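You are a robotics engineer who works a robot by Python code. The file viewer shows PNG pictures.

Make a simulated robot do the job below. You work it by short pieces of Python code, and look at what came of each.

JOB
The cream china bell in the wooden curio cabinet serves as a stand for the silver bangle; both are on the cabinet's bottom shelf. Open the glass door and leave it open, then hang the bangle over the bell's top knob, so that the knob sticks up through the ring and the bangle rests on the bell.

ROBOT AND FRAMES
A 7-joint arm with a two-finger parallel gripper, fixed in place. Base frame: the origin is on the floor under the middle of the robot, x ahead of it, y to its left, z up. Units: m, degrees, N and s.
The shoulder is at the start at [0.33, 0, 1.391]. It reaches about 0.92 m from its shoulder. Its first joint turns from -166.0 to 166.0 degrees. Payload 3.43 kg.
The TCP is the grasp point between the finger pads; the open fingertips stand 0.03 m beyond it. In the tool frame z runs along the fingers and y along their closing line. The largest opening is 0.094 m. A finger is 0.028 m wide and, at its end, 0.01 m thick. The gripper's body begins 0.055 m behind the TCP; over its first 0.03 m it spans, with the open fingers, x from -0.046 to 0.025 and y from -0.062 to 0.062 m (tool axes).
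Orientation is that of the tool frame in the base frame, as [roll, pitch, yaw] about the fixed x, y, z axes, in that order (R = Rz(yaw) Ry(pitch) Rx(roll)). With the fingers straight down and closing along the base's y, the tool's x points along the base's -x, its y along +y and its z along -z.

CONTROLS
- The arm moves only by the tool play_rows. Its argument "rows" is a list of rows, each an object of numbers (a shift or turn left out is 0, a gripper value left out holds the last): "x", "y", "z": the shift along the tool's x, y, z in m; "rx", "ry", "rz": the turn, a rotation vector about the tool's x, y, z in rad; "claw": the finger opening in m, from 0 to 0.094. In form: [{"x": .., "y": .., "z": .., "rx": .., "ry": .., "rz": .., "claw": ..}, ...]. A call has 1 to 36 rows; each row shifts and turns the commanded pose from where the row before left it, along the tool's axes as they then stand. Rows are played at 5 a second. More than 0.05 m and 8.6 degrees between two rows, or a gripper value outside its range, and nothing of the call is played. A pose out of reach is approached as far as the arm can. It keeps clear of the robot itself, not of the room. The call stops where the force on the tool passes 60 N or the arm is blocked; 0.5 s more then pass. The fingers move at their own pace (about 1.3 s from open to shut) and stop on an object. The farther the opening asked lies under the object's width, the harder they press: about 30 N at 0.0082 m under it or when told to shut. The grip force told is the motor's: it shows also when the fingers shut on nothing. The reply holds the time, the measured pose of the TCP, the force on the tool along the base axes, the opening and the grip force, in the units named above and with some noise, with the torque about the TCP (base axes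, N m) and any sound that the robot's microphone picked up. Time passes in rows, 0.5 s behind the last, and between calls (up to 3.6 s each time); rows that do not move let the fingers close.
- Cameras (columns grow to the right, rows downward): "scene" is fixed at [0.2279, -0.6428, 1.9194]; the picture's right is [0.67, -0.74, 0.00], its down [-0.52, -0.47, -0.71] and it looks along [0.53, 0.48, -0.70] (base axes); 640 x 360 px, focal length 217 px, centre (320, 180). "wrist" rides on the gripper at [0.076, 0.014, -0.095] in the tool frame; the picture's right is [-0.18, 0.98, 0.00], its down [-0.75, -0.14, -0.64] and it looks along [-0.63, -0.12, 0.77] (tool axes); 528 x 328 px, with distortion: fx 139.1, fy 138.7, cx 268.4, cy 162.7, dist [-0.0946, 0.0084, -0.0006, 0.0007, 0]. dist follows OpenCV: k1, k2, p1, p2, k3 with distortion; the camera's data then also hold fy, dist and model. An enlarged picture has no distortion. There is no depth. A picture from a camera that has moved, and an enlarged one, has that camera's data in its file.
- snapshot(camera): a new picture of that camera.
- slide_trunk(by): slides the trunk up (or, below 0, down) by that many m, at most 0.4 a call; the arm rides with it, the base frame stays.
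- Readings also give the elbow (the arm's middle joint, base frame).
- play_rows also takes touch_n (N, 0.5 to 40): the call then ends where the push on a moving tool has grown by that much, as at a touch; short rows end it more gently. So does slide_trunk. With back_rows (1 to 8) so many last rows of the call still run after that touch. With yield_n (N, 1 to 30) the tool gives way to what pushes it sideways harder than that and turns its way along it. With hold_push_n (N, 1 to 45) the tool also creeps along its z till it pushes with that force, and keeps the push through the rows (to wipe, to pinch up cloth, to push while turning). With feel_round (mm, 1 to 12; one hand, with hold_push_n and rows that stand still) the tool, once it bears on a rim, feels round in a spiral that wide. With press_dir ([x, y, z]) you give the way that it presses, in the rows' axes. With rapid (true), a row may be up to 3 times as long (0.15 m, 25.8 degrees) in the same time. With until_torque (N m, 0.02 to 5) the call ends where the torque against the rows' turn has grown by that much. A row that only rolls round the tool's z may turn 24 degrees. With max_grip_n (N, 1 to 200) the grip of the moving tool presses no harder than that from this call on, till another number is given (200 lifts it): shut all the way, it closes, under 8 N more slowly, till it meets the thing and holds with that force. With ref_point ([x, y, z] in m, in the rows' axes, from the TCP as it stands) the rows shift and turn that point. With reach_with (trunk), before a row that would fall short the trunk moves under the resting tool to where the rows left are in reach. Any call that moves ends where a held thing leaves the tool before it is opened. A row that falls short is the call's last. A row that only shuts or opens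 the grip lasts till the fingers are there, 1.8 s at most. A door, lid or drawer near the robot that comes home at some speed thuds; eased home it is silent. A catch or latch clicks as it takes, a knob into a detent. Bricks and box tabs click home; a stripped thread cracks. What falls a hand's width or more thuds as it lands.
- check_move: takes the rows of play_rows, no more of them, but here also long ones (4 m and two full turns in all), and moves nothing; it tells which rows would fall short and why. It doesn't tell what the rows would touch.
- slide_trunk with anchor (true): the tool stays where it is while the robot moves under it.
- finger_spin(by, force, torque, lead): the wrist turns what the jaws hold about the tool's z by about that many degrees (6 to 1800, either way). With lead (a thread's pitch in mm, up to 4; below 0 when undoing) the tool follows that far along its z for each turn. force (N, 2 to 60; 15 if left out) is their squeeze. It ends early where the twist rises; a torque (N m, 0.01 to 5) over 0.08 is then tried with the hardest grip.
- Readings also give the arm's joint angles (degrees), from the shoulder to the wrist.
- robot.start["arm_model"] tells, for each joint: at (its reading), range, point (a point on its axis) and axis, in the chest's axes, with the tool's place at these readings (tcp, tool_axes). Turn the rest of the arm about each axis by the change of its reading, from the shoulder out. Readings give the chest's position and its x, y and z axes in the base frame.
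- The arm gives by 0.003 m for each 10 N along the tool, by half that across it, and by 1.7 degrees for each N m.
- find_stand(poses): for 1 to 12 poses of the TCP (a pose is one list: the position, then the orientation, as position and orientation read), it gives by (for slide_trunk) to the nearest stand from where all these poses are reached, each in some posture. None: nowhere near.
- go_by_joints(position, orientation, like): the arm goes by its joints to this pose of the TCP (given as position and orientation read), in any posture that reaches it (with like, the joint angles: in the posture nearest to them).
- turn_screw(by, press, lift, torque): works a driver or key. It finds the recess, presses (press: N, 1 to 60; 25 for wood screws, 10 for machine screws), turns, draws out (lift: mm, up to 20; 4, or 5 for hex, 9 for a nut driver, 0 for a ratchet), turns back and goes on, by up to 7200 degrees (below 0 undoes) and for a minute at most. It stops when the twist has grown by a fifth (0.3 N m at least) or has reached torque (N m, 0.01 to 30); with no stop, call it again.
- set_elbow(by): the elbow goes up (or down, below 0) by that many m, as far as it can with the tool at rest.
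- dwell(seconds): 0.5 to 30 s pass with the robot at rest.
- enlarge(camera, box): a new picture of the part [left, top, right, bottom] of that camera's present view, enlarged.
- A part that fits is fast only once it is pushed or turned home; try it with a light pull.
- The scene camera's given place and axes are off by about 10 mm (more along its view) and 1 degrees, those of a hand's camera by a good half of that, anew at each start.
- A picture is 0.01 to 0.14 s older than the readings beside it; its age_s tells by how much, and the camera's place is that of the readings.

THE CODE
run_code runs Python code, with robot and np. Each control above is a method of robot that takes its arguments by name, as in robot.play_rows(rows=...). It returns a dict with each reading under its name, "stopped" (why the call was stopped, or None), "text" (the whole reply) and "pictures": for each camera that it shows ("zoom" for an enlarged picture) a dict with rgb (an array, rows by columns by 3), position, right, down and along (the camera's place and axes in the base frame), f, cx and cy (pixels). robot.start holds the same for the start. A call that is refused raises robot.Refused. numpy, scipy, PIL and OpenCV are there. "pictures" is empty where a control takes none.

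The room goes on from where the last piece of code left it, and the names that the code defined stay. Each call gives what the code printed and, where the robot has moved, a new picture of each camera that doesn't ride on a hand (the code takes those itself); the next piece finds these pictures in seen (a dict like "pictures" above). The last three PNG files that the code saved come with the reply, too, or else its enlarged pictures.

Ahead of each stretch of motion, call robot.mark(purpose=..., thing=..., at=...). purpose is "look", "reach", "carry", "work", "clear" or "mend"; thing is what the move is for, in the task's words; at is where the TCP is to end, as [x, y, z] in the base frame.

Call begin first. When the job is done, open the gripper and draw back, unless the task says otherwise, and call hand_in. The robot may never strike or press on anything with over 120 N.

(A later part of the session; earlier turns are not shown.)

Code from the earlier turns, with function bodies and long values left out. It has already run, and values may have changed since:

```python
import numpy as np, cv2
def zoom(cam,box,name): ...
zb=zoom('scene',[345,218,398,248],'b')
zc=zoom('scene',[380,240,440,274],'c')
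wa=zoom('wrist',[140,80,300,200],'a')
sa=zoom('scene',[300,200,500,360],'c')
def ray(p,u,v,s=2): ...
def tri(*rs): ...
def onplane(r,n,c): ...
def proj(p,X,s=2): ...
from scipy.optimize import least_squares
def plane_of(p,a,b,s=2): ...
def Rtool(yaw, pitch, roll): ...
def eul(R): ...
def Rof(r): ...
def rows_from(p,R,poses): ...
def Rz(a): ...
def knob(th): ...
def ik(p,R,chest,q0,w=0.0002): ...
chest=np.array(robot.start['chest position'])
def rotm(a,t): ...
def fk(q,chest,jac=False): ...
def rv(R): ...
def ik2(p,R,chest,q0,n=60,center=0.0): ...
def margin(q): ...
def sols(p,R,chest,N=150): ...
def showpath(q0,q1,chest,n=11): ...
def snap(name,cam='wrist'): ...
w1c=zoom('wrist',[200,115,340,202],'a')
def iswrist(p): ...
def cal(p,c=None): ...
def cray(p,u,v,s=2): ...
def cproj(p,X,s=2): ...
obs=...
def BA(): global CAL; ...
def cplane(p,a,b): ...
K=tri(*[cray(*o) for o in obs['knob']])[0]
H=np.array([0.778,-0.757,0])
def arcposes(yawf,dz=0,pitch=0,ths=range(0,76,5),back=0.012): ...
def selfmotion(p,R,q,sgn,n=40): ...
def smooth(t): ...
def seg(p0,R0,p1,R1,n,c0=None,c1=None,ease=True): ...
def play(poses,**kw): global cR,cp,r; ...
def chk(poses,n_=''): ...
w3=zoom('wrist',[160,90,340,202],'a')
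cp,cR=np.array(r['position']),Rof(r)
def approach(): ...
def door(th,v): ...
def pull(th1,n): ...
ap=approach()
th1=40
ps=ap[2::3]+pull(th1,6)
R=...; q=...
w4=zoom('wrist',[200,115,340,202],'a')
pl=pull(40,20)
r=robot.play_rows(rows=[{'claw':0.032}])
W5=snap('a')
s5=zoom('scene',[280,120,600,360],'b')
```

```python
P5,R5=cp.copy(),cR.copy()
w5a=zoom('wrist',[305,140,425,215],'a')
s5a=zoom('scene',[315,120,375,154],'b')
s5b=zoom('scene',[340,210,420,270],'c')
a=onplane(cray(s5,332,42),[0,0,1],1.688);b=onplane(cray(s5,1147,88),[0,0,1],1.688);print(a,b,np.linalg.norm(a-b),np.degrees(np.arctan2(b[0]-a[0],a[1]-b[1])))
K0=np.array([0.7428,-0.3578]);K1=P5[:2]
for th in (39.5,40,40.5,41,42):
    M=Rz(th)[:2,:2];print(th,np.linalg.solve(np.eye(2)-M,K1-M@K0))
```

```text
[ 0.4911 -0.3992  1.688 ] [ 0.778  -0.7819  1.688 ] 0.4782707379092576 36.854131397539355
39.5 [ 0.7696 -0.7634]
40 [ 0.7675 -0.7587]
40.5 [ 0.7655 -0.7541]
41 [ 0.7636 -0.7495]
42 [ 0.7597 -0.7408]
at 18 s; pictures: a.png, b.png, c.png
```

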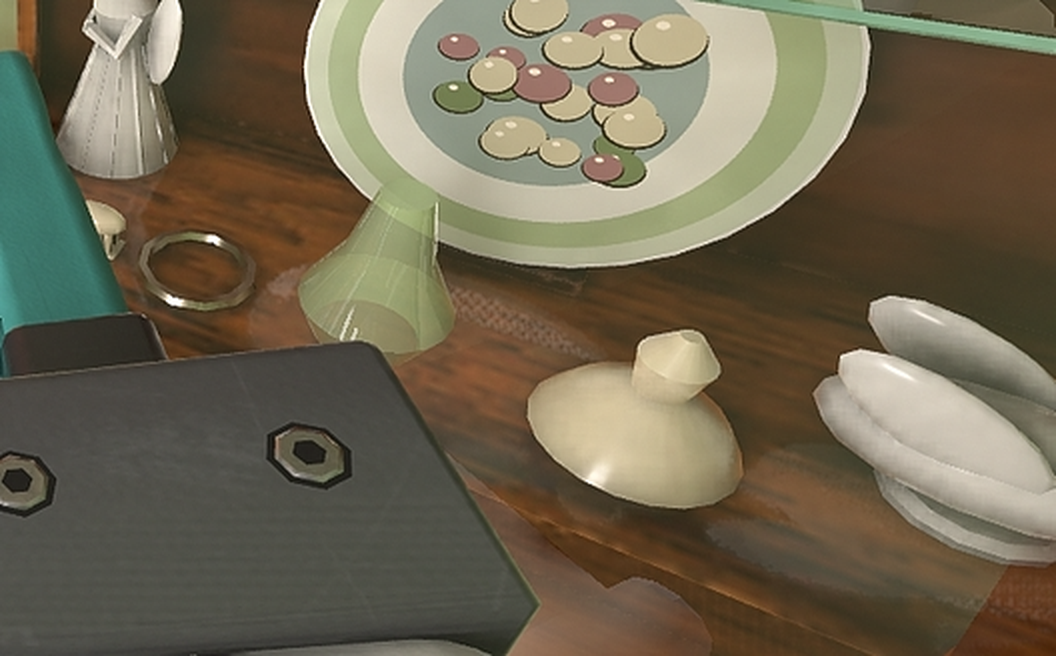

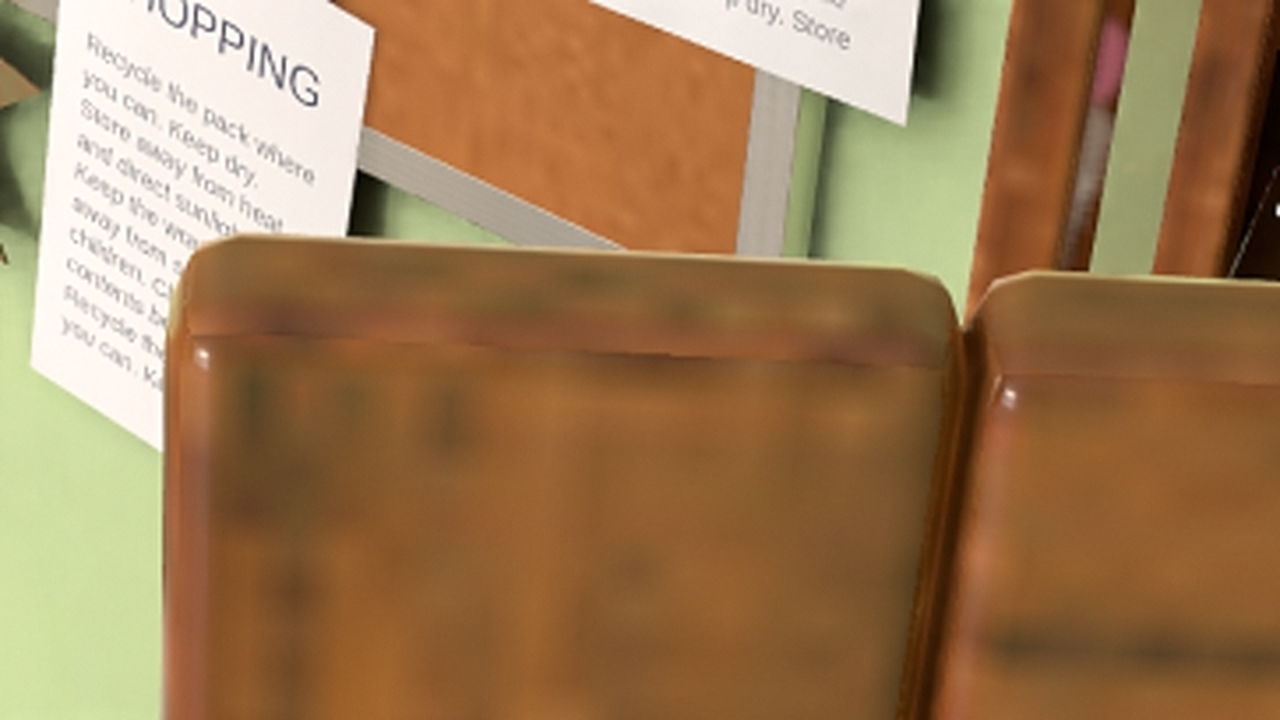

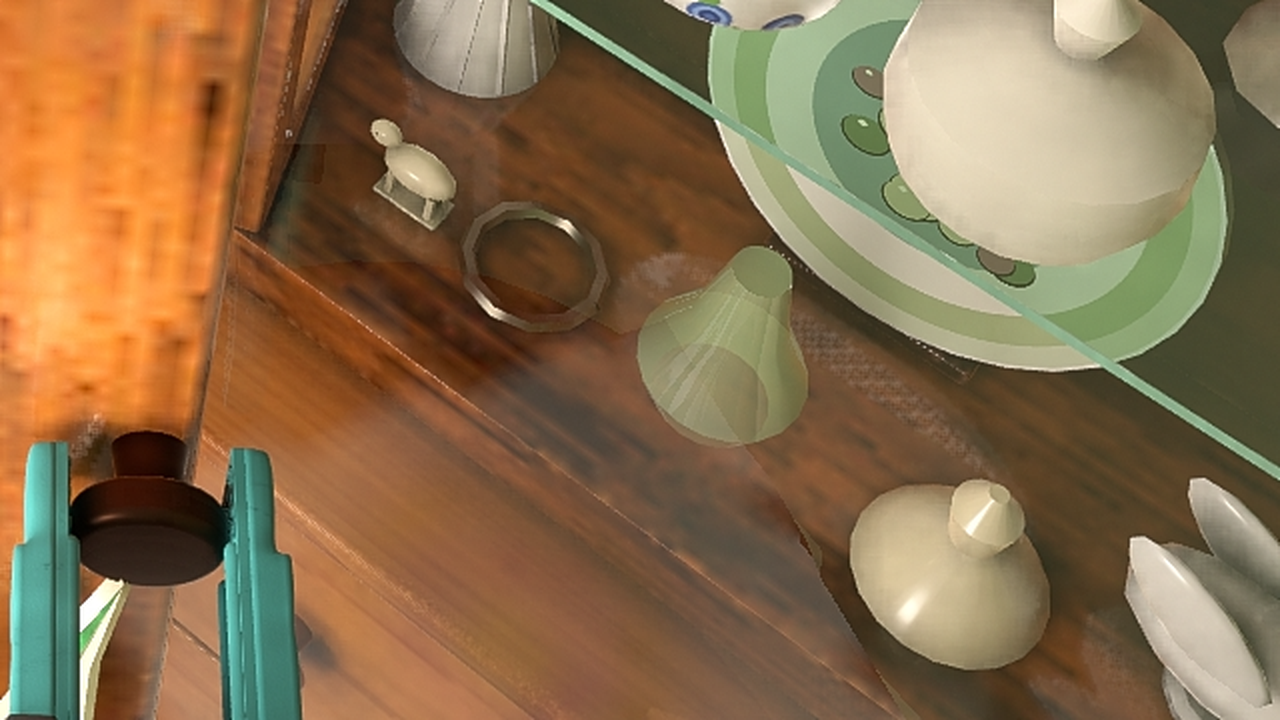

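```python
K0=np.array([0.7565,-0.3572]);K1=(P5+0.0137*R5[:,2])[:2]
for th in (37,37.5,38):
    M=Rz(th)[:2,:2];print(th,np.linalg.solve(np.eye(2)-M,K1-M@K0))
obs['bangle']=[(w5a,197,270),(s5b,534,267),(zb,630,347)]
obs['belltop']=[(w5a,689,335),(zc,637,238),(w3,249,463)]
obs['vasetop']+=[(w5a,412,193),(w3,166,357)]
obs['knob']+=[(w3,663,261),(w4,535,280)]
obs['sugar']+=[(w3,637,367)]
obs['berry']=[(w5a,602,168),(s5b,995,261),(w1c,47,240)]
BA();print()
for uv in ((185,325),(200,240),(900,268),(940,358)): print(onplane(cray(s5a,*uv),[0,0,1],1.688))
n,c=cplane(s5,(328,100),(323,450));print('edge',onplane(cray(W5,356,60),n,c),onplane(cray(W5,440,265),n,c))
```

```text
37 [ 0.7805 -0.7892]
37.5 [ 0.7783 -0.7837]
38 [ 0.7762 -0.7784]
CAL [-0.0064 -0.0021  0.0041 -0.0011 -0.0089 -0.006  -0.0001 -0.0001 -0.0062 -0.007  -0.0094 -0.0071] 11.597166211885447
chestFL [ 0.7339 -0.2408  0.8419] [0.0002, 0.0002]
chestFR [ 0.7323 -0.9313  0.848 ] [0.001, 0.001]
dk1 [ 0.7119 -0.3966  0.7408] [0.0017, 0.0009, 0.0011]
dk2 [ 0.7091 -0.3986  0.5569] [0.0006, 0.0006]
doorBL [ 0.781  -0.3025  0.8522] [0.0019, 0.0019]
stile [ 0.7813 -0.3695  0.8597] [0.0015, 0.0003, 0.0014]
pad [ 0.5069 -0.6795  0.8084] [0.0001, 0.0001]
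hl [ 0.776  -0.7541  0.9998] [0.0008, 0.0008]
hu_top [ 0.7767 -0.7565  1.5834] [0.0005, 0.0005]
hu_bot [ 0.7762 -0.7565  1.5087] [0.0009, 0.0009]
halo [ 0.9678 -0.3144  1.049 ] [0.0013, 0.0006, 0.0019]
knob [ 0.7558 -0.3564  1.2702] [0.0007, 0.0003, 0.0008, 0.0005]
tgreen [ 0.7573 -0.3311  1.1185] [0.0002, 0.0006, 0.0007]
tright [ 0.7565 -0.3438  1.089 ] [0.0002, 0.0004, 0.0006]
tleft [ 0.7566 -0.3157  1.1285] [0.0002, 0.001, 0.0011]
flower [ 0.8212 -0.4486  1.1907] [0.0005, 0.0005]
sugar [ 0.8649 -0.5661  1.2313] [0.0003, 0.0013, 0.0015]
vasetop [ 0.8721 -0.5005  0.9922] [0.001, 0.0016, 0.0004, 0.0019]
ttop [ 0.7478 -0.3511  1.2547] [0.0001, 0.0001]
bangle [ 0.8762 -0.4084  0.89  ] [0.0004, 0.0006, 0.0006]
belltop [ 0.8662 -0.6133  0.9629] [0.0011, 0.0015, 0.0009]
berry [ 0.9567 -0.5653  0.9717] [0.0008, 0.0007, 0.0004]
0.0008 0.0006 0.0011 0.0006 0.0007 0.0006 0.0014 0.0015 
[ 0.4888 -0.4012  1.688 ]
[ 0.5001 -0.3928  1.688 ]
[ 0.5397 -0.4428  1.688 ]
[ 0.5303 -0.454   1.688 ]
edge [ 0.4859 -0.4003  1.3833] [ 0.4861 -0.3996  1.2871]
at 18 s; pictures: none, as the robot has not moved
```

```python
sa2=zoom('scene',[300,200,500,360],'a')
w5b=zoom('wrist',[370,200,470,310],'b')
print('roll',*tri(cray(wa,482,218),cray(sa,434,424)),*tri(cray(wa,298,311),cray(sa,710,568)))
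H=np.array([0.779,-0.782,0]);TH=37.5
from scipy.interpolate import PchipInterpolator as PC
def handpose(th,L,psi,z=1.2702):
    R=Rtool(th+psi,0,0);return door(th,[L[0],L[1],z])+0.047*R[:,1]-0.03*R[:,2],R
L0=(Rz(-TH)@(P5-0.047*R5[:,1]+0.03*R5[:,2]-H))[:2];print(L0)
kt=[0,3,5,7,10];kv=np.array([[L0[0],L0[1],2.8],[-0.018,0.480,-17],[-0.010,0.498,-33],[0.014,0.499,-48],[0.036,0.470,-60]])
f=PC(kt,kv);trans=[handpose(TH,f(i)[:2],f(i)[2]) for i in range(1,11)]
def boxd(P,lo,hi):
    d=np.maximum(lo-P,P-hi);return np.where((d<0).all(1),d.max(1),np.linalg.norm(np.maximum(d,0),axis=1)).min()
fp=np.array([[0,s*y,z] for s in(1,-1) for y in (.047,.052,.057) for z in np.linspace(-.055,.03,40)]+[[0,s*.062,z] for s in (1,-1) for z in np.linspace(-.085,.005,20)]+[[0,y,-.055] for y in np.linspace(-.062,.062,30)])
def clear(th,p,R):
    P=((p+fp@R.T-H)@Rz(th))[:,:2]
    return round(boxd(P,np.array([.002,0]),np.array([.016,.482])),4),round(boxd(P,np.array([-.031,.404]),np.array([-.016,.446])),4)
print([clear(TH,*x) for x in trans])
push=[];NP=20
for i in range(1,NP+1):
    th=TH-1.2+(89-TH+1.2)*smooth(i/NP)
    yaw=np.interp(th,[TH,65,89],[TH-60,-25,-45]);psi=yaw-th
    ps_=np.radians(max(psi,-90));L=np.array([0.016,0.482])+0.023*np.array([np.cos(ps_),np.sin(ps_)])
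    push.append(handpose(th,L,psi));print(round(th,1),push[-1][0],clear(th,*push[-1]))
chk(trans+push)
```

```text
roll [ 0.5879 -0.5186  0.818 ] [0.0013, 0.0013] [ 0.6509 -0.7842  0.8395] [0.0025, 0.0025]
[-0.0094  0.4733]
[(np.float64(0.0163), np.float64(0.023)), (np.float64(0.0182), np.float64(0.0201)), (np.float64(0.0187), np.float64(0.0201)), (np.float64(0.0191), np.float64(0.0241)), (np.float64(0.02), np.float64(0.0302)), (np.float64(0.0168), np.float64(0.0296)), (np.float64(0.017), np.float64(0.0249)), (np.float64(0.0147), np.float64(0.0213)), (np.float64(0.0135), np.float64(0.0177)), (np.float64(0.0113), np.float64(0.0144))]
36.7 [ 0.4794 -0.4266  1.2702] (np.float64(0.0006), np.float64(0.0219))
37.8 [ 0.4719 -0.432   1.2702] (np.float64(0.0006), np.float64(0.0233))
39.5 [ 0.4602 -0.4406  1.2702] (np.float64(0.0006), np.float64(0.0254))
41.8 [ 0.4451 -0.4525  1.2702] (np.float64(0.0005), np.float64(0.0281))
44.5 [ 0.4275 -0.4677  1.2702] (np.float64(0.0005), np.float64(0.0312))
47.7 [ 0.4083 -0.486   1.2702] (np.float64(0.0004), np.float64(0.0345))
51.1 [ 0.3883 -0.5074  1.2702] (np.float64(0.0003), np.float64(0.0378))
54.9 [ 0.3685 -0.5315  1.2702] (np.float64(0.0002), np.float64(0.0388))
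58.7 [ 0.3496 -0.5579  1.2702] (np.float64(0.0001), np.float64(0.0372))
62.6 [ 0.3322 -0.5861  1.2702] (np.float64(0.0001), np.float64(0.0355))
66.6 [ 0.3164 -0.6138  1.2702] (np.float64(-0.0), np.float64(0.0345))
70.4 [ 0.3025 -0.6394  1.2702] (np.float64(-0.0), np.float64(0.0345))
74.2 [ 0.2912 -0.6647  1.2702] (np.float64(-0.0), np.float64(0.0345))
77.6 [ 0.2824 -0.6888  1.2702] (np.float64(-0.0), np.float64(0.0345))
80.8 [ 0.2759 -0.711   1.2702] (np.float64(-0.0), np.float64(0.0345))
83.5 [ 0.2714 -0.7306  1.2702] (np.float64(-0.0), np.float64(0.0345))
85.8 [ 0.2686 -0.747   1.2702] (np.float64(0.0), np.float64(0.0345))
87.5 [ 0.2669 -0.7594  1.2702] (np.float64(-0.0), np.float64(0.0345))
88.6 [ 0.2661 -0.7673  1.2702] (np.float64(0.0), np.float64(0.0345))
89.0 [ 0.2659 -0.77    1.2702] (np.float64(0.0), np.float64(0.0345))
 every row is in reach
at 18 s; pictures: scene, a.png, b.png
```

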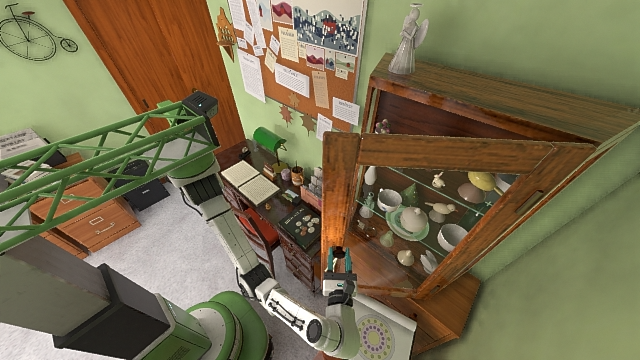

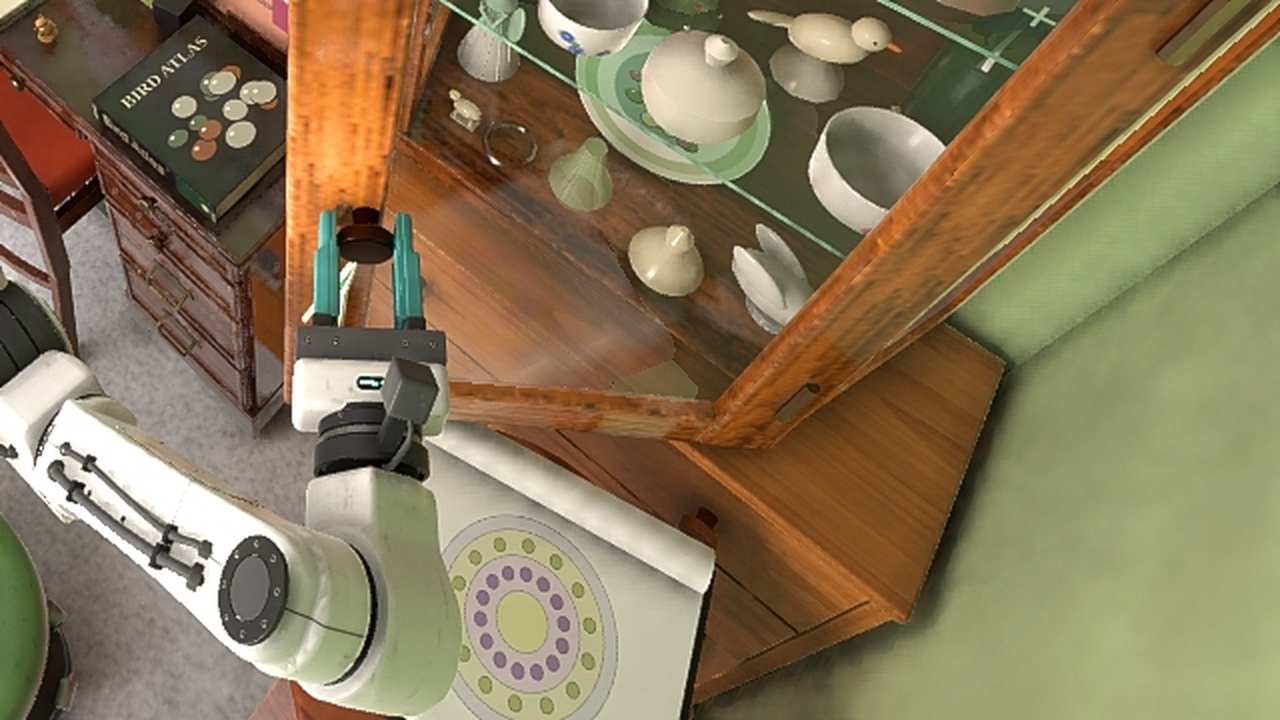

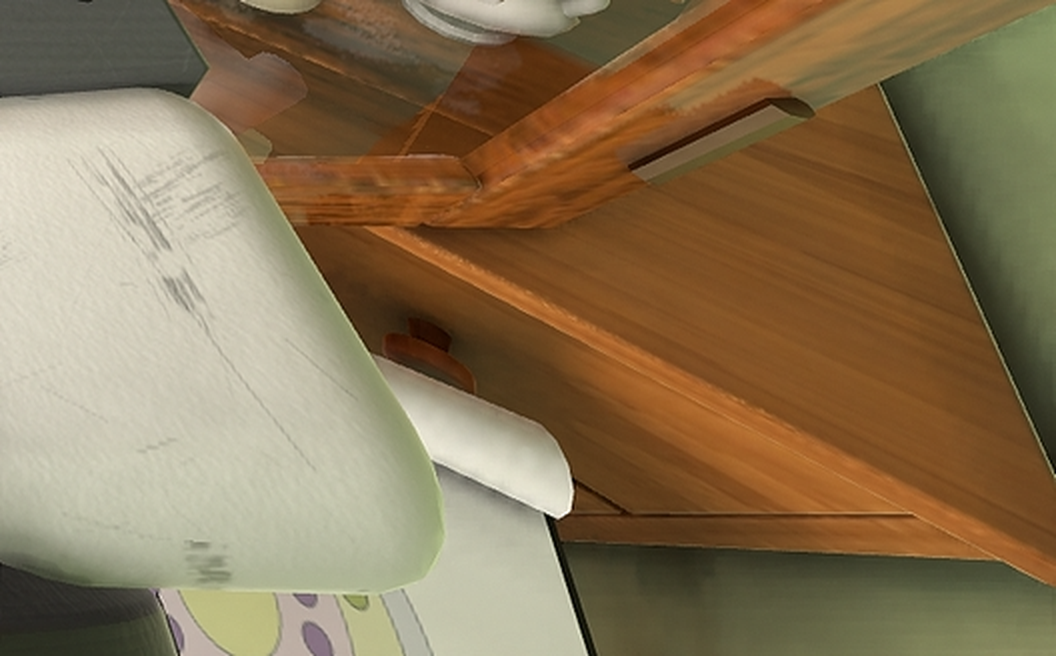

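```python
sil=[(sa,(470,418)),(sa,(700,540)),(sa,(440,445)),(sa,(690,586)),(wa,(460,203)),(wa,(305,288)),(wa,(480,244)),(wa,(320,322)),(w5b,(400,362)),(w5b,(525,416)),(w5b,(445,464)),(w5b,(550,514))]
def f(x):
    a=np.array([x[0],-0.65,x[1]]);u=np.array([np.sin(x[2]),-np.cos(x[2]),0]);res=[]
    for p,uv in sil:
        o,d=cray(p,*uv);n=np.cross(d,u);n/=np.linalg.norm(n);res.append(abs((a-o)@n)-x[3])
    return res
s=least_squares(f,[0.62,0.83,0.23,0.02]);print(s.x,s.fun)
n,c=cplane(sa2,(470,423),(765,448));print('door bottom',onplane(cray(w5b,300,224),n,c),onplane(cray(w5b,540,229),n,c))
nd=Rz(TH)[:,0];print(onplane(cray(w5b,300,224),nd,nd@H+0.002),onplane(cray(sa2,470,423),nd,nd@H+0.002))
```

```text
[0.6184 0.8337 0.2433 0.0198] [-0.0023  0.0011 -0.0007 -0.001   0.0018  0.0005  0.0032 -0.0006 -0.0004 -0.001  -0.0005 -0.0001]
door bottom [ 0.692  -0.6697  0.8627] [ 0.7338 -0.7489  0.912 ]
[ 0.6972 -0.6721  0.8533] [ 0.6021 -0.5481  0.8489]
at 18 s; pictures: none, as the robot has not moved
```

```python
def shift(p,q,box):
    l,t,r_,b=box
    g=lambda p:cv2.cvtColor(p['rgb'],cv2.COLOR_RGB2GRAY)[t:b,l:r_].astype(np.float32)
    return cv2.phaseCorrelate(g(p),g(q))
print(shift(sa,sa2,(250,280,330,355)))
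def pushposes(t0,t1,n):
    out=[]
    for i in range(1,n+1):
        th=t0+(t1-t0)*smooth(i/n)
        yaw=np.interp(th,[TH,65,89],[TH-60,-25,-45]);psi=yaw-th
        ps_=np.radians(max(psi,-90));L=np.array([0.016,0.482])+0.023*np.array([np.cos(ps_),np.sin(ps_)])
        out.append(handpose(th,L,psi))
    return out
pp=pushposes(TH-1.2,46,7)
robot.mark(purpose='work',thing='glass door',at=[float(v) for v in push[-1][0]])
play([(cp,cR,0.094)]+trans+pp)
print(pp[-1][0])
sa3=zoom('scene',[300,200,500,360],'a');W6=snap('b')
print(shift(sa,sa3,(250,280,330,355)))
```

```text
((-0.026146229112590902, 0.4950617336653025), 0.9964041078488032)
t: 24.0
position: [0.4195, -0.4776, 1.2709]
orientation: [81.2, -89.6, 74.7]
wrist_force: [0.8, -0.2, -0.7]
wrist_torque: [-0.02, 0.04, -0.01]
finger_gap: 0.0937
finger_force: 0.1
joint angles: [117.6, 17.5, -17.3, 130.7, 81.7, -78.8, 148.5]
elbow: [0.2713, -0.1337, 1.0497]
joints allow a turn about the tool's z of: [20.0, -320.0]
trunk travel left (down, up): [-0.586, 0.024]
chest position: [0.3303, 0.0007, 1.3906]
chest axes: [[1.0, 0.0, -0.0001], [0.0, 1.0, 0.0001], [0.0001, -0.0001, 1.0]]
[ 0.4184 -0.4761  1.2702]
((-0.005035877314035986, 0.4906361886150634), 0.9826969302694003)
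at 24 s; pictures: scene, a.png, b.png
```

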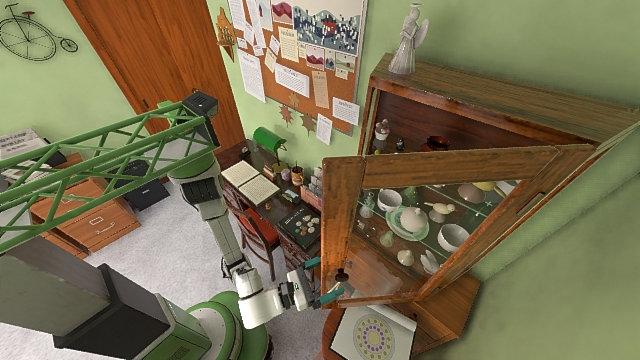

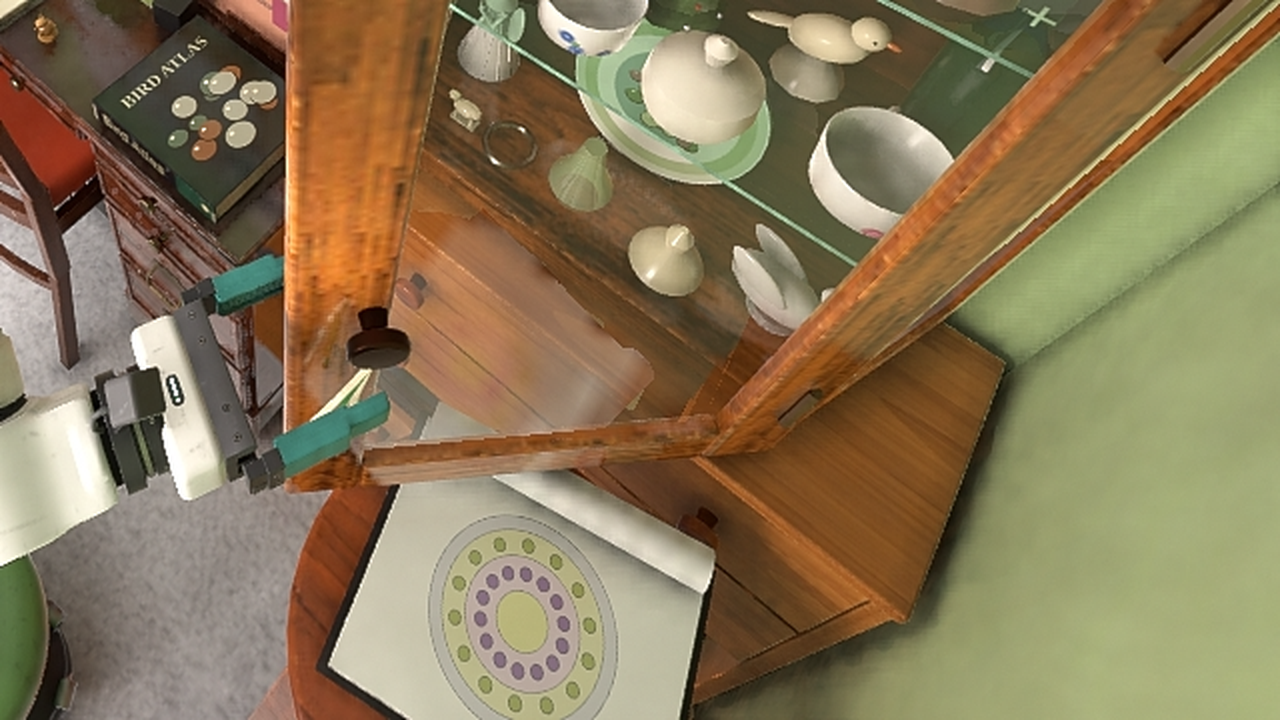

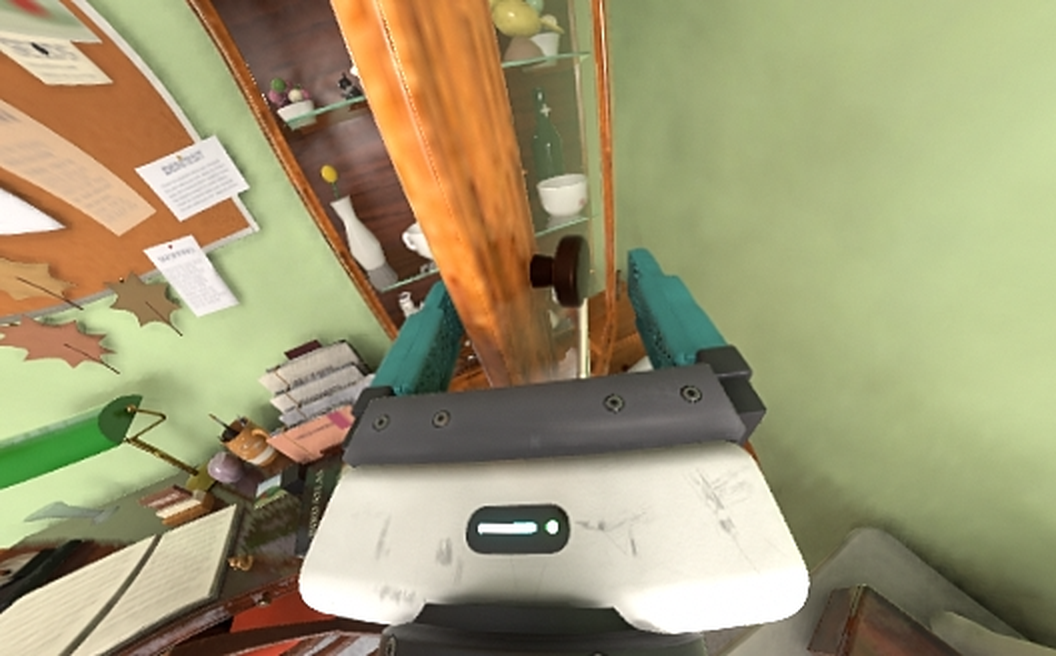

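```python
pp=pushposes(46,88,20)
robot.mark(purpose='work',thing='glass door',at=[float(v) for v in pp[-1][0]])
play(pp);print(pp[-1][0])
sa4=zoom('scene',[300,200,500,360],'a');W7=snap('b')
s7=zoom('scene',[340,210,420,270],'c')
print(shift(sa,sa4,(220,280,300,356)))
```

```text
t: 28.4
position: [0.2634, -0.7618, 1.2727]
orientation: [47.3, -89.6, 87.6]
wrist_force: [0.5, -0.1, -0.4]
wrist_torque: [0.01, 0.04, 0.02]
finger_gap: 0.0937
finger_force: 0.0
joint angles: [113.7, 52.6, -11.7, 68.0, 82.6, -60.8, 123.9]
elbow: [0.2094, -0.2939, 1.1939]
joints allow a turn about the tool's z of: [50.0, -290.0]
trunk travel left (down, up): [-0.586, 0.024]
chest position: [0.3301, -0.0007, 1.3892]
chest axes: [[1.0, 0.0, -0.0001], [0.0, 1.0, 0.0001], [0.0001, -0.0001, 1.0]]
[ 0.2666 -0.7628  1.2702]
((-0.010887549091400217, 0.005198264360110727), 0.9826591726019979)
at 28 s; pictures: scene, a.png, b.png, c.png
```

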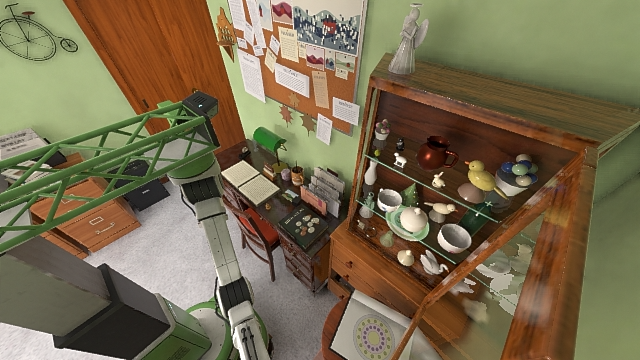

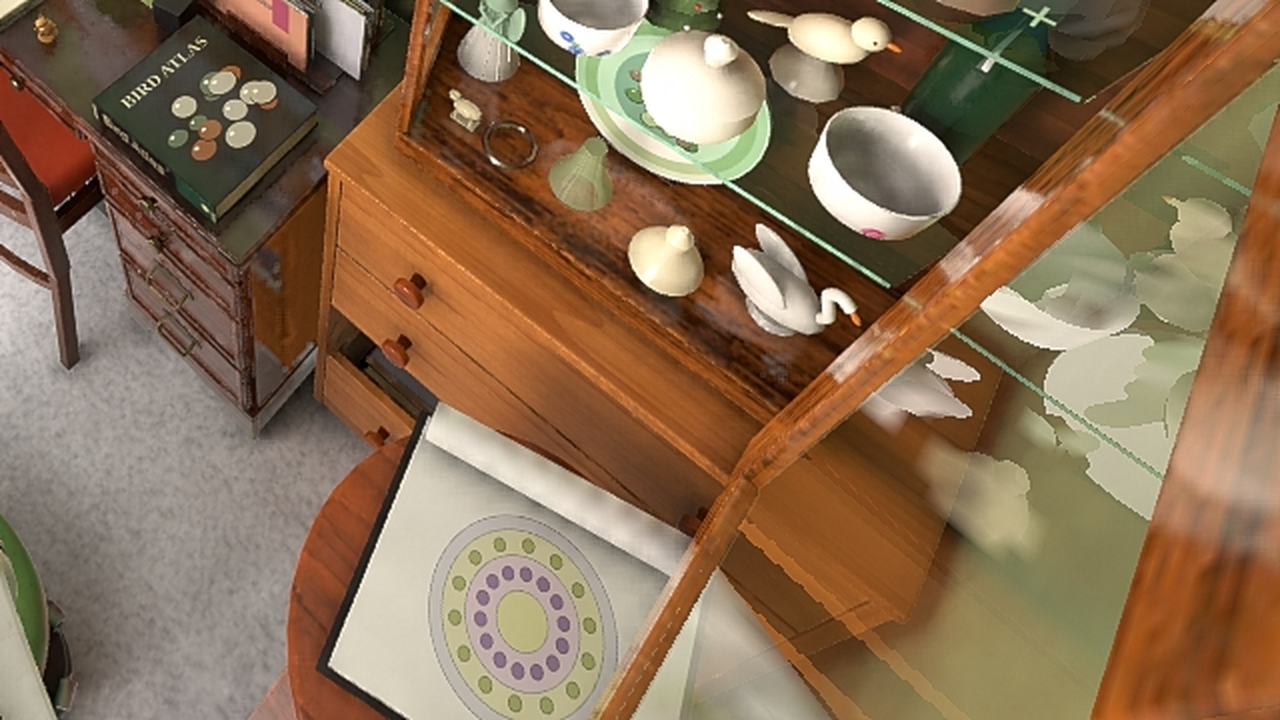

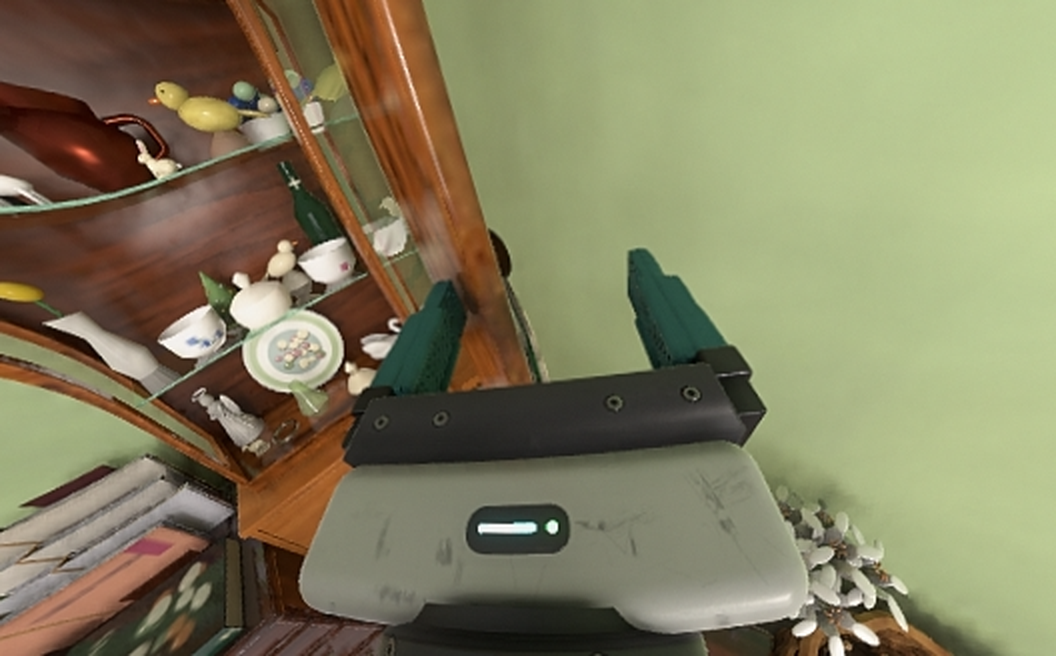

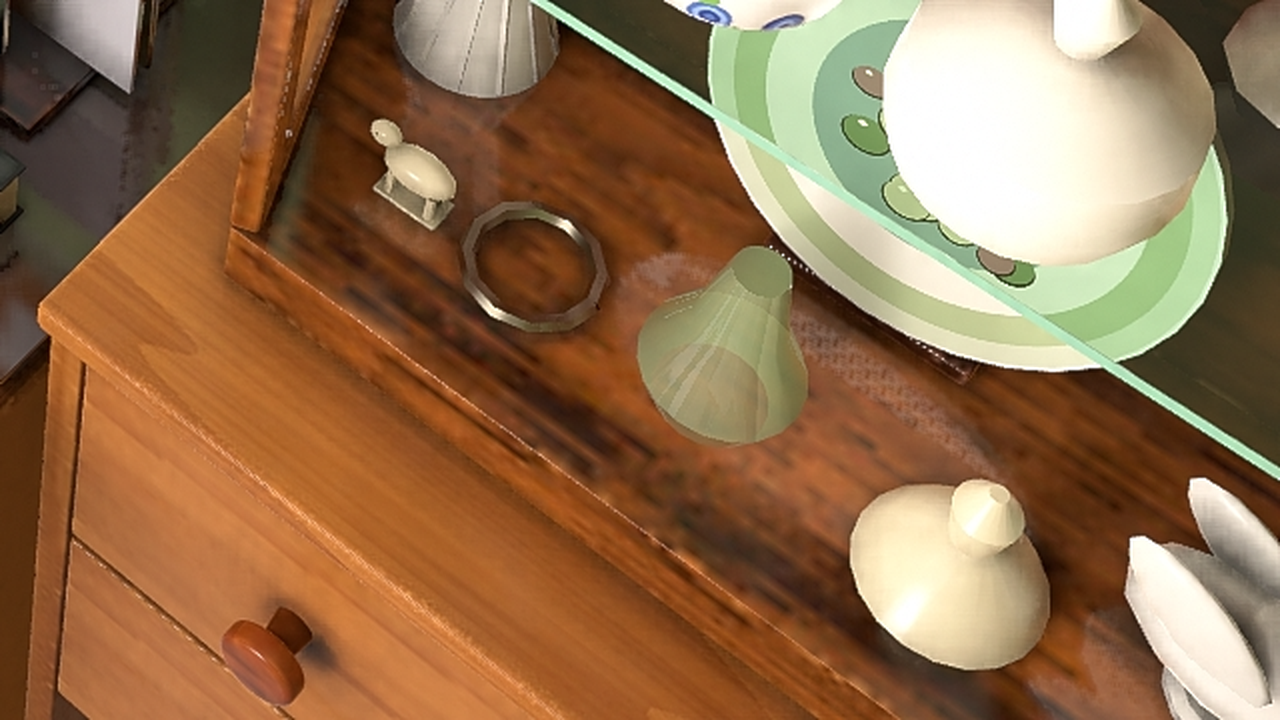

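```python
w7=zoom('wrist',[90,150,210,245],'a')
s7a=zoom('scene',[352,217,392,240],'b')
s7b=zoom('scene',[390,243,452,278],'c')
Z=[0,0,1]
for n_,uv,z in [('ring L',(460,257),.89),('ring R',(609,276),.89),('ring T',(525,200),.89),('ring B',(545,332),.89),('lamb FR',(432,229),.887),('lamb BR',(455,205),.887),('lamb FL',(372,188),.887),('lamb rump',(456,188),.915),('vase base',(716,394),.887),('shelf FL',(240,229),.886),('post',(262,230),.886),('shelf F',(790,650),.886),('angel',(476,45),.887),('stand',(968,382),.887),('plate bottom',(900,335),.90)]:
    print(n_,onplane(cray(s7,*uv),Z,z))
def prof(p,uvs,c):
    for uv in uvs:
        o,d=cray(p,*uv);t=((np.array(c)-o[:2])@d[:2])/(d[:2]@d[:2]);X=o+t*d;print('  r %.4f z %.4f'%(np.linalg.norm(X[:2]-c),X[2]))
print('vase');prof(s7,[(638,352),(808,385),(734,266),(792,278)],(0.872,-0.5005))
print('bell');prof(zc,[(376,335),(727,430),(553,255),(683,292),(560,315)],(0.866,-0.613))
print('bell w5');prof(w5a,[(527,405),(743,465),(635,357),(720,372),(645,388),(700,395)],(0.866,-0.613))
```

```text
ring L [ 0.8586 -0.3805  0.89  ]
ring R [ 0.8959 -0.4353  0.89  ]
ring T [ 0.904  -0.3854  0.89  ]
ring B [ 0.8525 -0.4298  0.89  ]
lamb FR [ 0.864 -0.362  0.887]
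lamb BR [ 0.8818 -0.3624  0.887 ]
lamb FL [ 0.8633 -0.3289  0.887 ]
lamb rump [ 0.8717 -0.3651  0.915 ]
vase base [ 0.8791 -0.5005  0.887 ]
shelf FL [ 0.805  -0.2971  0.886 ]
post [ 0.8114 -0.3048  0.886 ]
shelf F [ 0.7999 -0.5814  0.886 ]
angel [ 0.964  -0.3182  0.887 ]
stand [ 0.9587 -0.5783  0.887 ]
plate bottom [ 0.9503 -0.5466  0.9   ]
vase
  r 0.0342 z 0.9035
  r 0.0328 z 0.9368
  r 0.0112 z 0.9896
  r 0.0107 z 0.9990
bell
  r 0.0355 z 0.8730
  r 0.0361 z 0.9233
  r 0.0115 z 0.9415
  r 0.0142 z 0.9578
  r 0.0042 z 0.9219
bell w5
  r 0.0382 z 0.8852
  r 0.0371 z 0.9076
  r 0.0121 z 0.9394
  r 0.0141 z 0.9499
  r 0.0037 z 0.9240
  r 0.0129 z 0.9333
at 28 s; pictures: a.png, b.png, c.png
```

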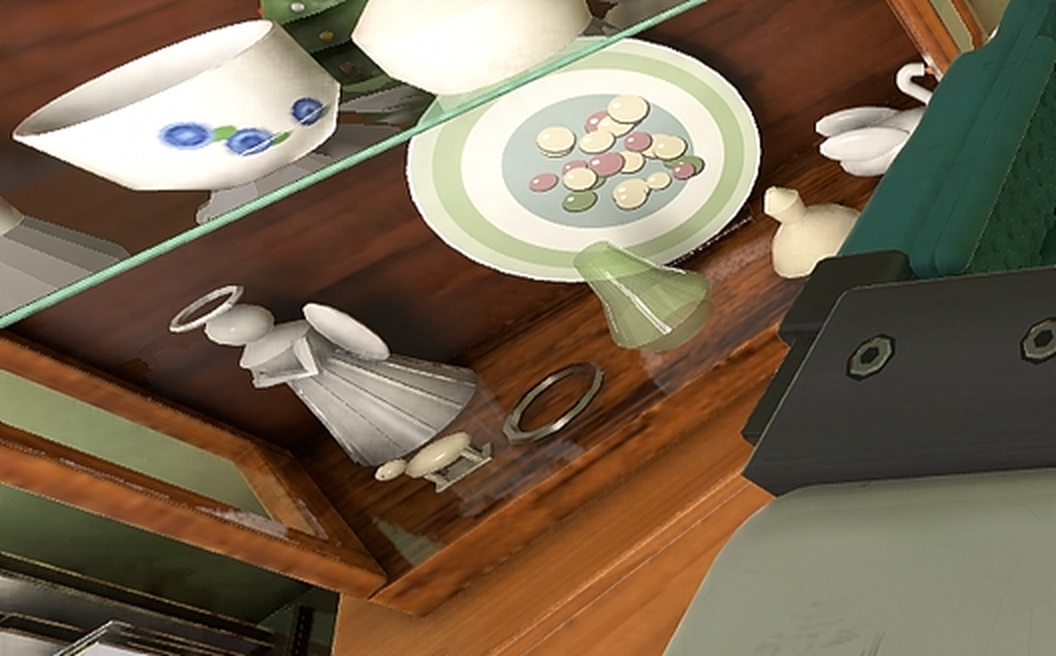

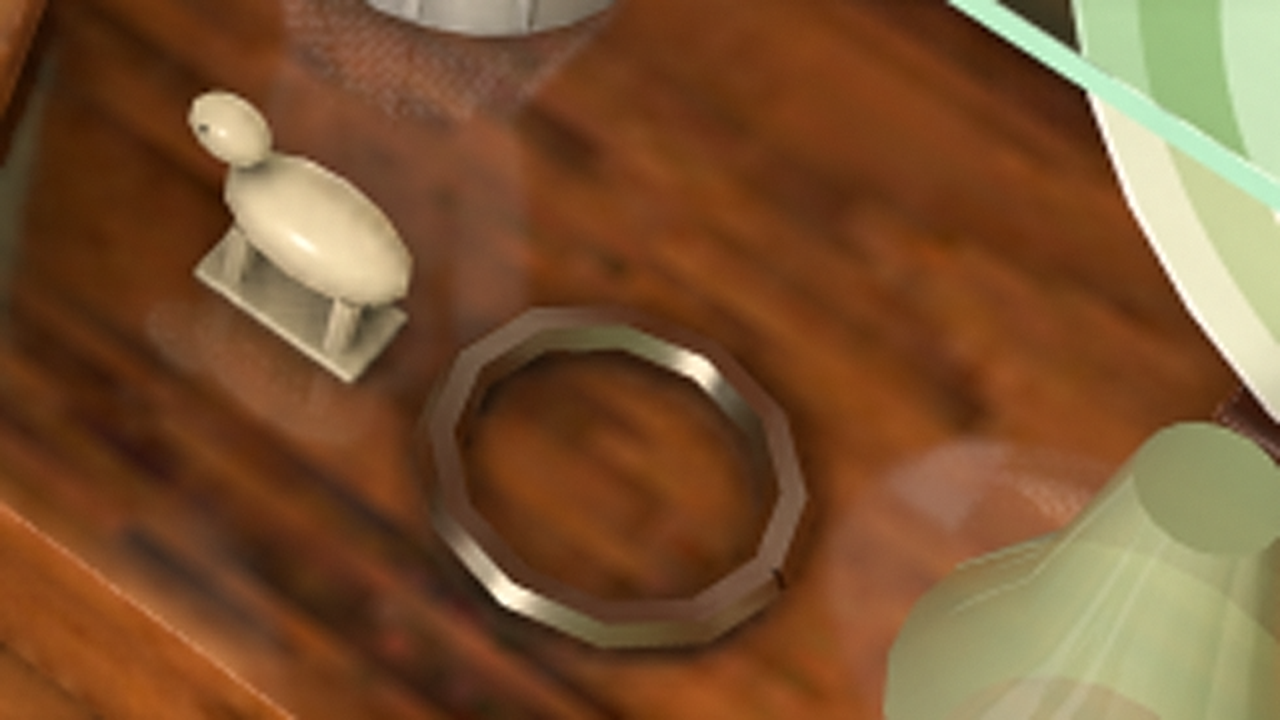

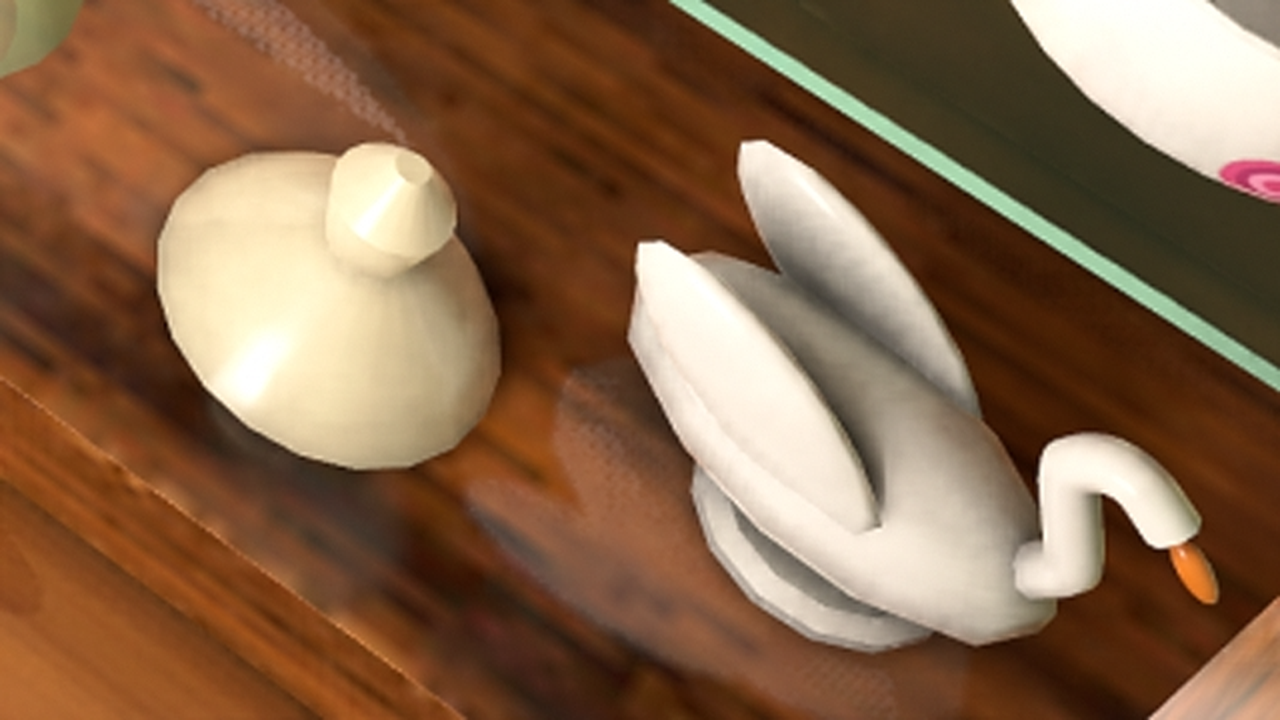

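```python
obs['bangle']=[(w5a,197,270),(s7a,613,478),(w7,554,403)]
obs['lambFR']=[(s7a,350,380),(w7,492,457)]
obs['lambFL']=[(s7a,195,272),(w7,438,491)]
obs['belltop']+=[(w7,769,189)]
obs['berry']+=[(w7,683,171)]
obs['halo']+=[(w7,207,308)]
obs['vasetop']+=[(w7,594,256)]
obs['flower']+=[(w7,182,134)]
obs['wingF']=[(s7b,648,244),(w5a,850,354),(w7,821,148)]
obs['wingB']=[(s7b,753,143),(w5a,880,300),(w7,818,126)]
obs['tail']=[(s7b,632,330),(w5a,815,392)]
obs['shelfFL']=[(s7,238,229),(w7,373,598)]
BA();print()
V=np.array([onplane(cray(s7a,*uv),Z,0.894) for uv in [(530,308),(625,311),(715,344),(783,411),(806,494),(778,568),(707,614),(610,620),(510,582),(440,510),(425,420),(460,350)]])
C=V.mean(0);print(C,np.linalg.norm(V-C,axis=1),np.degrees(np.arctan2(*(V-C)[:,1::-1].T)))
```

```text
CAL [-0.0083 -0.0023  0.0031 -0.0013 -0.0065 -0.0057 -0.0003 -0.0001 -0.0075 -0.0077 -0.0085 -0.0056] 17.340874279811793
chestFL [ 0.7356 -0.2407  0.839 ] [0.0002, 0.0002]
chestFR [ 0.7331 -0.9337  0.8452] [0.0011, 0.0011]
dk1 [ 0.713  -0.3969  0.7377] [0.0015, 0.0012, 0.0013]
dk2 [ 0.7111 -0.3991  0.5517] [0.0006, 0.0006]
doorBL [ 0.7829 -0.3023  0.8485] [0.0016, 0.0016]
stile [ 0.7827 -0.3698  0.8571] [0.0012, 0.0004, 0.001]
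pad [ 0.5069 -0.6805  0.806 ] [0.0001, 0.0001]
hl [ 0.7766 -0.7556  0.9983] [0.0007, 0.0007]
hu_top [ 0.776  -0.7573  1.584 ] [0.0002, 0.0002]
hu_bot [ 0.7756 -0.7573  1.5091] [0.0007, 0.0007]
halo [ 0.9713 -0.315   1.0462] [0.0017, 0.0007, 0.0025, 0.001]
knob [ 0.756  -0.3565  1.2702] [0.0008, 0.0006, 0.0008, 0.0005]
tgreen [ 0.7582 -0.3313  1.1175] [0.0002, 0.0005, 0.0006]
tright [ 0.7575 -0.3441  1.0878] [0.0002, 0.0004, 0.0006]
tleft [ 0.7576 -0.3159  1.1275] [0.0002, 0.0007, 0.0007]
flower [ 0.8216 -0.4491  1.1904] [0.0004, 0.0004, 0.0001]
sugar [ 0.8652 -0.567   1.2314] [0.0002, 0.0014, 0.0015]
vasetop [ 0.8739 -0.5019  0.9889] [0.0018, 0.0012, 0.0009, 0.0024, 0.0031]
ttop [ 0.7481 -0.3513  1.2547] [0.0001, 0.0001]
bangle [ 0.8755 -0.4094  0.8912] [0.0011, 0.0007, 0.0009]
belltop [ 0.8675 -0.6153  0.9611] [0.0013, 0.0012, 0.0011, 0.001]
berry [ 0.9585 -0.5669  0.9698] [0.0008, 0.0008, 0.0007, 0.0004]
lambFR [ 0.864  -0.3643  0.8879] [0.0005, 0.0005]
lambFL [ 0.863  -0.3318  0.8893] [0.0006, 0.0006]
wingF [ 0.8918 -0.664   0.9558] [0.0009, 0.001, 0.0009]
wingB [ 0.9332 -0.6714  0.9543] [0.001, 0.0008, 0.0013]
tail [ 0.8943 -0.6673  0.9238] [0.0038, 0.0038]
shelfFL [ 0.8043 -0.2969  0.8861] [0.0007, 0.0007]
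0.0012 0.0009 0.0014 0.001 0.0006 0.0005 0.0011 0.0017 
[ 0.8779 -0.4083  0.894 ] [0.032  0.0306 0.0314 0.0322 0.0324 0.0321 0.0318 0.0317 0.0324 0.0333 0.0327 0.0322] [  60.7057   30.046    -0.0084  -29.9551  -59.472   -88.5449 -118.0111 -148.4828 -179.9548  149.9835  118.7823   89.7023]
at 28 s; pictures: none, as the robot has not moved
```

```python
from scipy.interpolate import CubicSpline
def spline(wps,n,ease=True,kt=None):
    # wps rows: x,y,z,yaw,pitch
    wps=np.array(wps,float)
    d=np.r_[0,np.cumsum(np.linalg.norm(np.diff(wps[:,:3],axis=0),axis=1))] if kt is None else np.array(kt,float)
    f=PC(d/d[-1],wps);out=[]
    for t in np.linspace(0,1,n+1)[1:]:
        v=f(smooth(t) if ease else t);out.append((v[:3],Rtool(v[3],v[4],0)))
    return out
tr=spline([[*cp,-45,0],[0.268,-0.69,1.268,-42,1],[0.38,-0.61,1.25,-33,8],[0.58,-0.52,1.195,-21,19],[0.74,-0.415,1.135,-15,25]],20)
chk(tr)
q=np.array(r['joint angles'])
for p,R in tr:
    q,e=ik2(p,R,chest,q,center=0.05);print(p,q.round(),round(e,3),fk(q,chest)[2][3].round(2),clear(88,p,R)[0])
ch2=chest-[0,0,0.15]
for p,R in [([0.74,-0.415,0.985],Rtool(-15,25,0)),([0.8,-0.425,0.96],Rtool(-15,35,0)),([0.855,-0.435,0.916],Rtool(-15,42,0)),([0.77,-0.43,0.98],Rtool(-15,30,0)),([0.75,-0.55,1.0],Rtool(-30,25,0)),([0.83,-0.63,1.0],Rtool(-35,25,0)),([0.835,-0.63,0.95],Rtool(-35,42,0))]:
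    q,e=ik2(np.array(p),R,ch2,q,center=0.05);print(p,q.round(),round(e,3),fk(q,ch2)[2][[3,5]].round(2).ravel())
```

```text
every row is in reach
[ 0.2666 -0.7575  1.2702] [113.  52. -11.  70.  82. -61. 125.] 0.0 [ 0.21 -0.29  1.19] 0.0046
[ 0.2667 -0.7426  1.27  ] [114.  49. -11.  74.  81. -63. 127.] 0.0 [ 0.21 -0.28  1.18] 0.02
[ 0.267  -0.7204  1.2694] [115.  46. -11.  81.  79. -65. 130.] 0.0 [ 0.21 -0.27  1.16] 0.0427
[ 0.2678 -0.6951  1.2683] [116.  43. -10.  87.  79. -68. 133.] 0.0 [ 0.21 -0.25  1.14] 0.0395
[ 0.2761 -0.671   1.2661] [116.  40. -10.  92.  78. -71. 135.] 0.0 [ 0.22 -0.24  1.13] 0.0374
[ 0.3057 -0.6477  1.2617] [115.  36. -11.  99.  76. -73. 139.] 0.0 [ 0.23 -0.23  1.11] 0.0383
[ 0.3494 -0.6255  1.2553] [113.  33. -12. 105.  73. -75. 142.] 0.0 [ 0.25 -0.22  1.1 ] 0.0614
[ 0.3911 -0.6039  1.2478] [110.  31. -14. 110.  70. -77. 145.] 0.0 [ 0.26 -0.21  1.09] 0.0842
[ 0.432  -0.5843  1.2383] [108.  29. -15. 113.  67. -78. 147.] 0.0 [ 0.28 -0.2   1.08] 0.1054
[ 0.475  -0.5663  1.2268] [104.  27. -17. 115.  64. -79. 149.] 0.0 [ 0.29 -0.2   1.08] 0.125
[ 0.5182 -0.5489  1.2143] [100.  25. -19. 117.  60. -79. 151.] 0.0 [ 0.31 -0.19  1.07] 0.1442
[ 0.5595 -0.5305  1.2015] [ 96.  24. -21. 118.  56. -79. 152.] 0.0 [ 0.32 -0.18  1.07] 0.1644
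[ 0.5973 -0.5104  1.1894] [ 92.  22. -22. 119.  52. -78. 154.] 0.0 [ 0.34 -0.17  1.06] 0.1861
[ 0.6317 -0.4901  1.1775] [ 88.  21. -24. 119.  48. -77. 155.] 0.0 [ 0.35 -0.16  1.06] 0.208
[ 0.6625 -0.4704  1.1663] [ 84.  20. -24. 119.  45. -76. 156.] 0.0 [ 0.36 -0.16  1.05] 0.229
[ 0.6888 -0.4525  1.1561] [ 80.  19. -25. 119.  42. -75. 157.] 0.0 [ 0.37 -0.15  1.05] 0.248
[ 0.7103 -0.4372  1.1474] [ 77.  18. -25. 119.  39. -74. 158.] 0.0 [ 0.38 -0.14  1.05] 0.2643
[ 0.7264 -0.4253  1.1408] [ 74.  17. -24. 118.  37. -73. 159.] 0.0 [ 0.39 -0.13  1.05] 0.2769
[ 0.7365 -0.4177  1.1365] [ 71.  17. -23. 118.  35. -72. 159.] 0.0 [ 0.39 -0.13  1.05] 0.2849
[ 0.74  -0.415  1.135] [ 69.  17. -22. 117.  35. -72. 159.] 0.0 [ 0.39 -0.13  1.05] 0.2878
[0.74, -0.415, 0.985] [ 68.  17. -20. 117.  34. -73. 159.] 0.0 [ 0.39 -0.13  0.9   0.56 -0.37  1.07]
[0.8, -0.425, 0.96] [ 60.  25. -21. 105.  27. -75. 164.] 0.0 [ 0.44 -0.16  0.92  0.64 -0.38  1.08]
[0.855, -0.435, 0.916] [ 53.  32. -19.  88.  24. -72. 165.] 0.0 [ 0.48 -0.17  0.94  0.71 -0.4   1.05]
[0.77, -0.43, 0.98] [ 59.  22. -13. 110.  31. -76. 159.] 0.0 [ 0.43 -0.14  0.91  0.6  -0.38  1.08]
[0.75, -0.55, 1.0] [ 58.  30.  -6.  97.  25. -65. 161.] 0.0 [ 0.45 -0.18  0.94  0.59 -0.46  1.09]
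[0.83, -0.63, 1.0] [ 52.  47.  -2.  65.  19. -49. 161.] 0.0 [ 0.52 -0.23  1.02  0.68 -0.52  1.09]
[0.835, -0.63, 0.95] [ 49.  56.   0.  48.  13. -57. 163.] 0.0 [ 0.54 -0.25  1.06  0.71 -0.54  1.09]
at 28 s; pictures: scene
```

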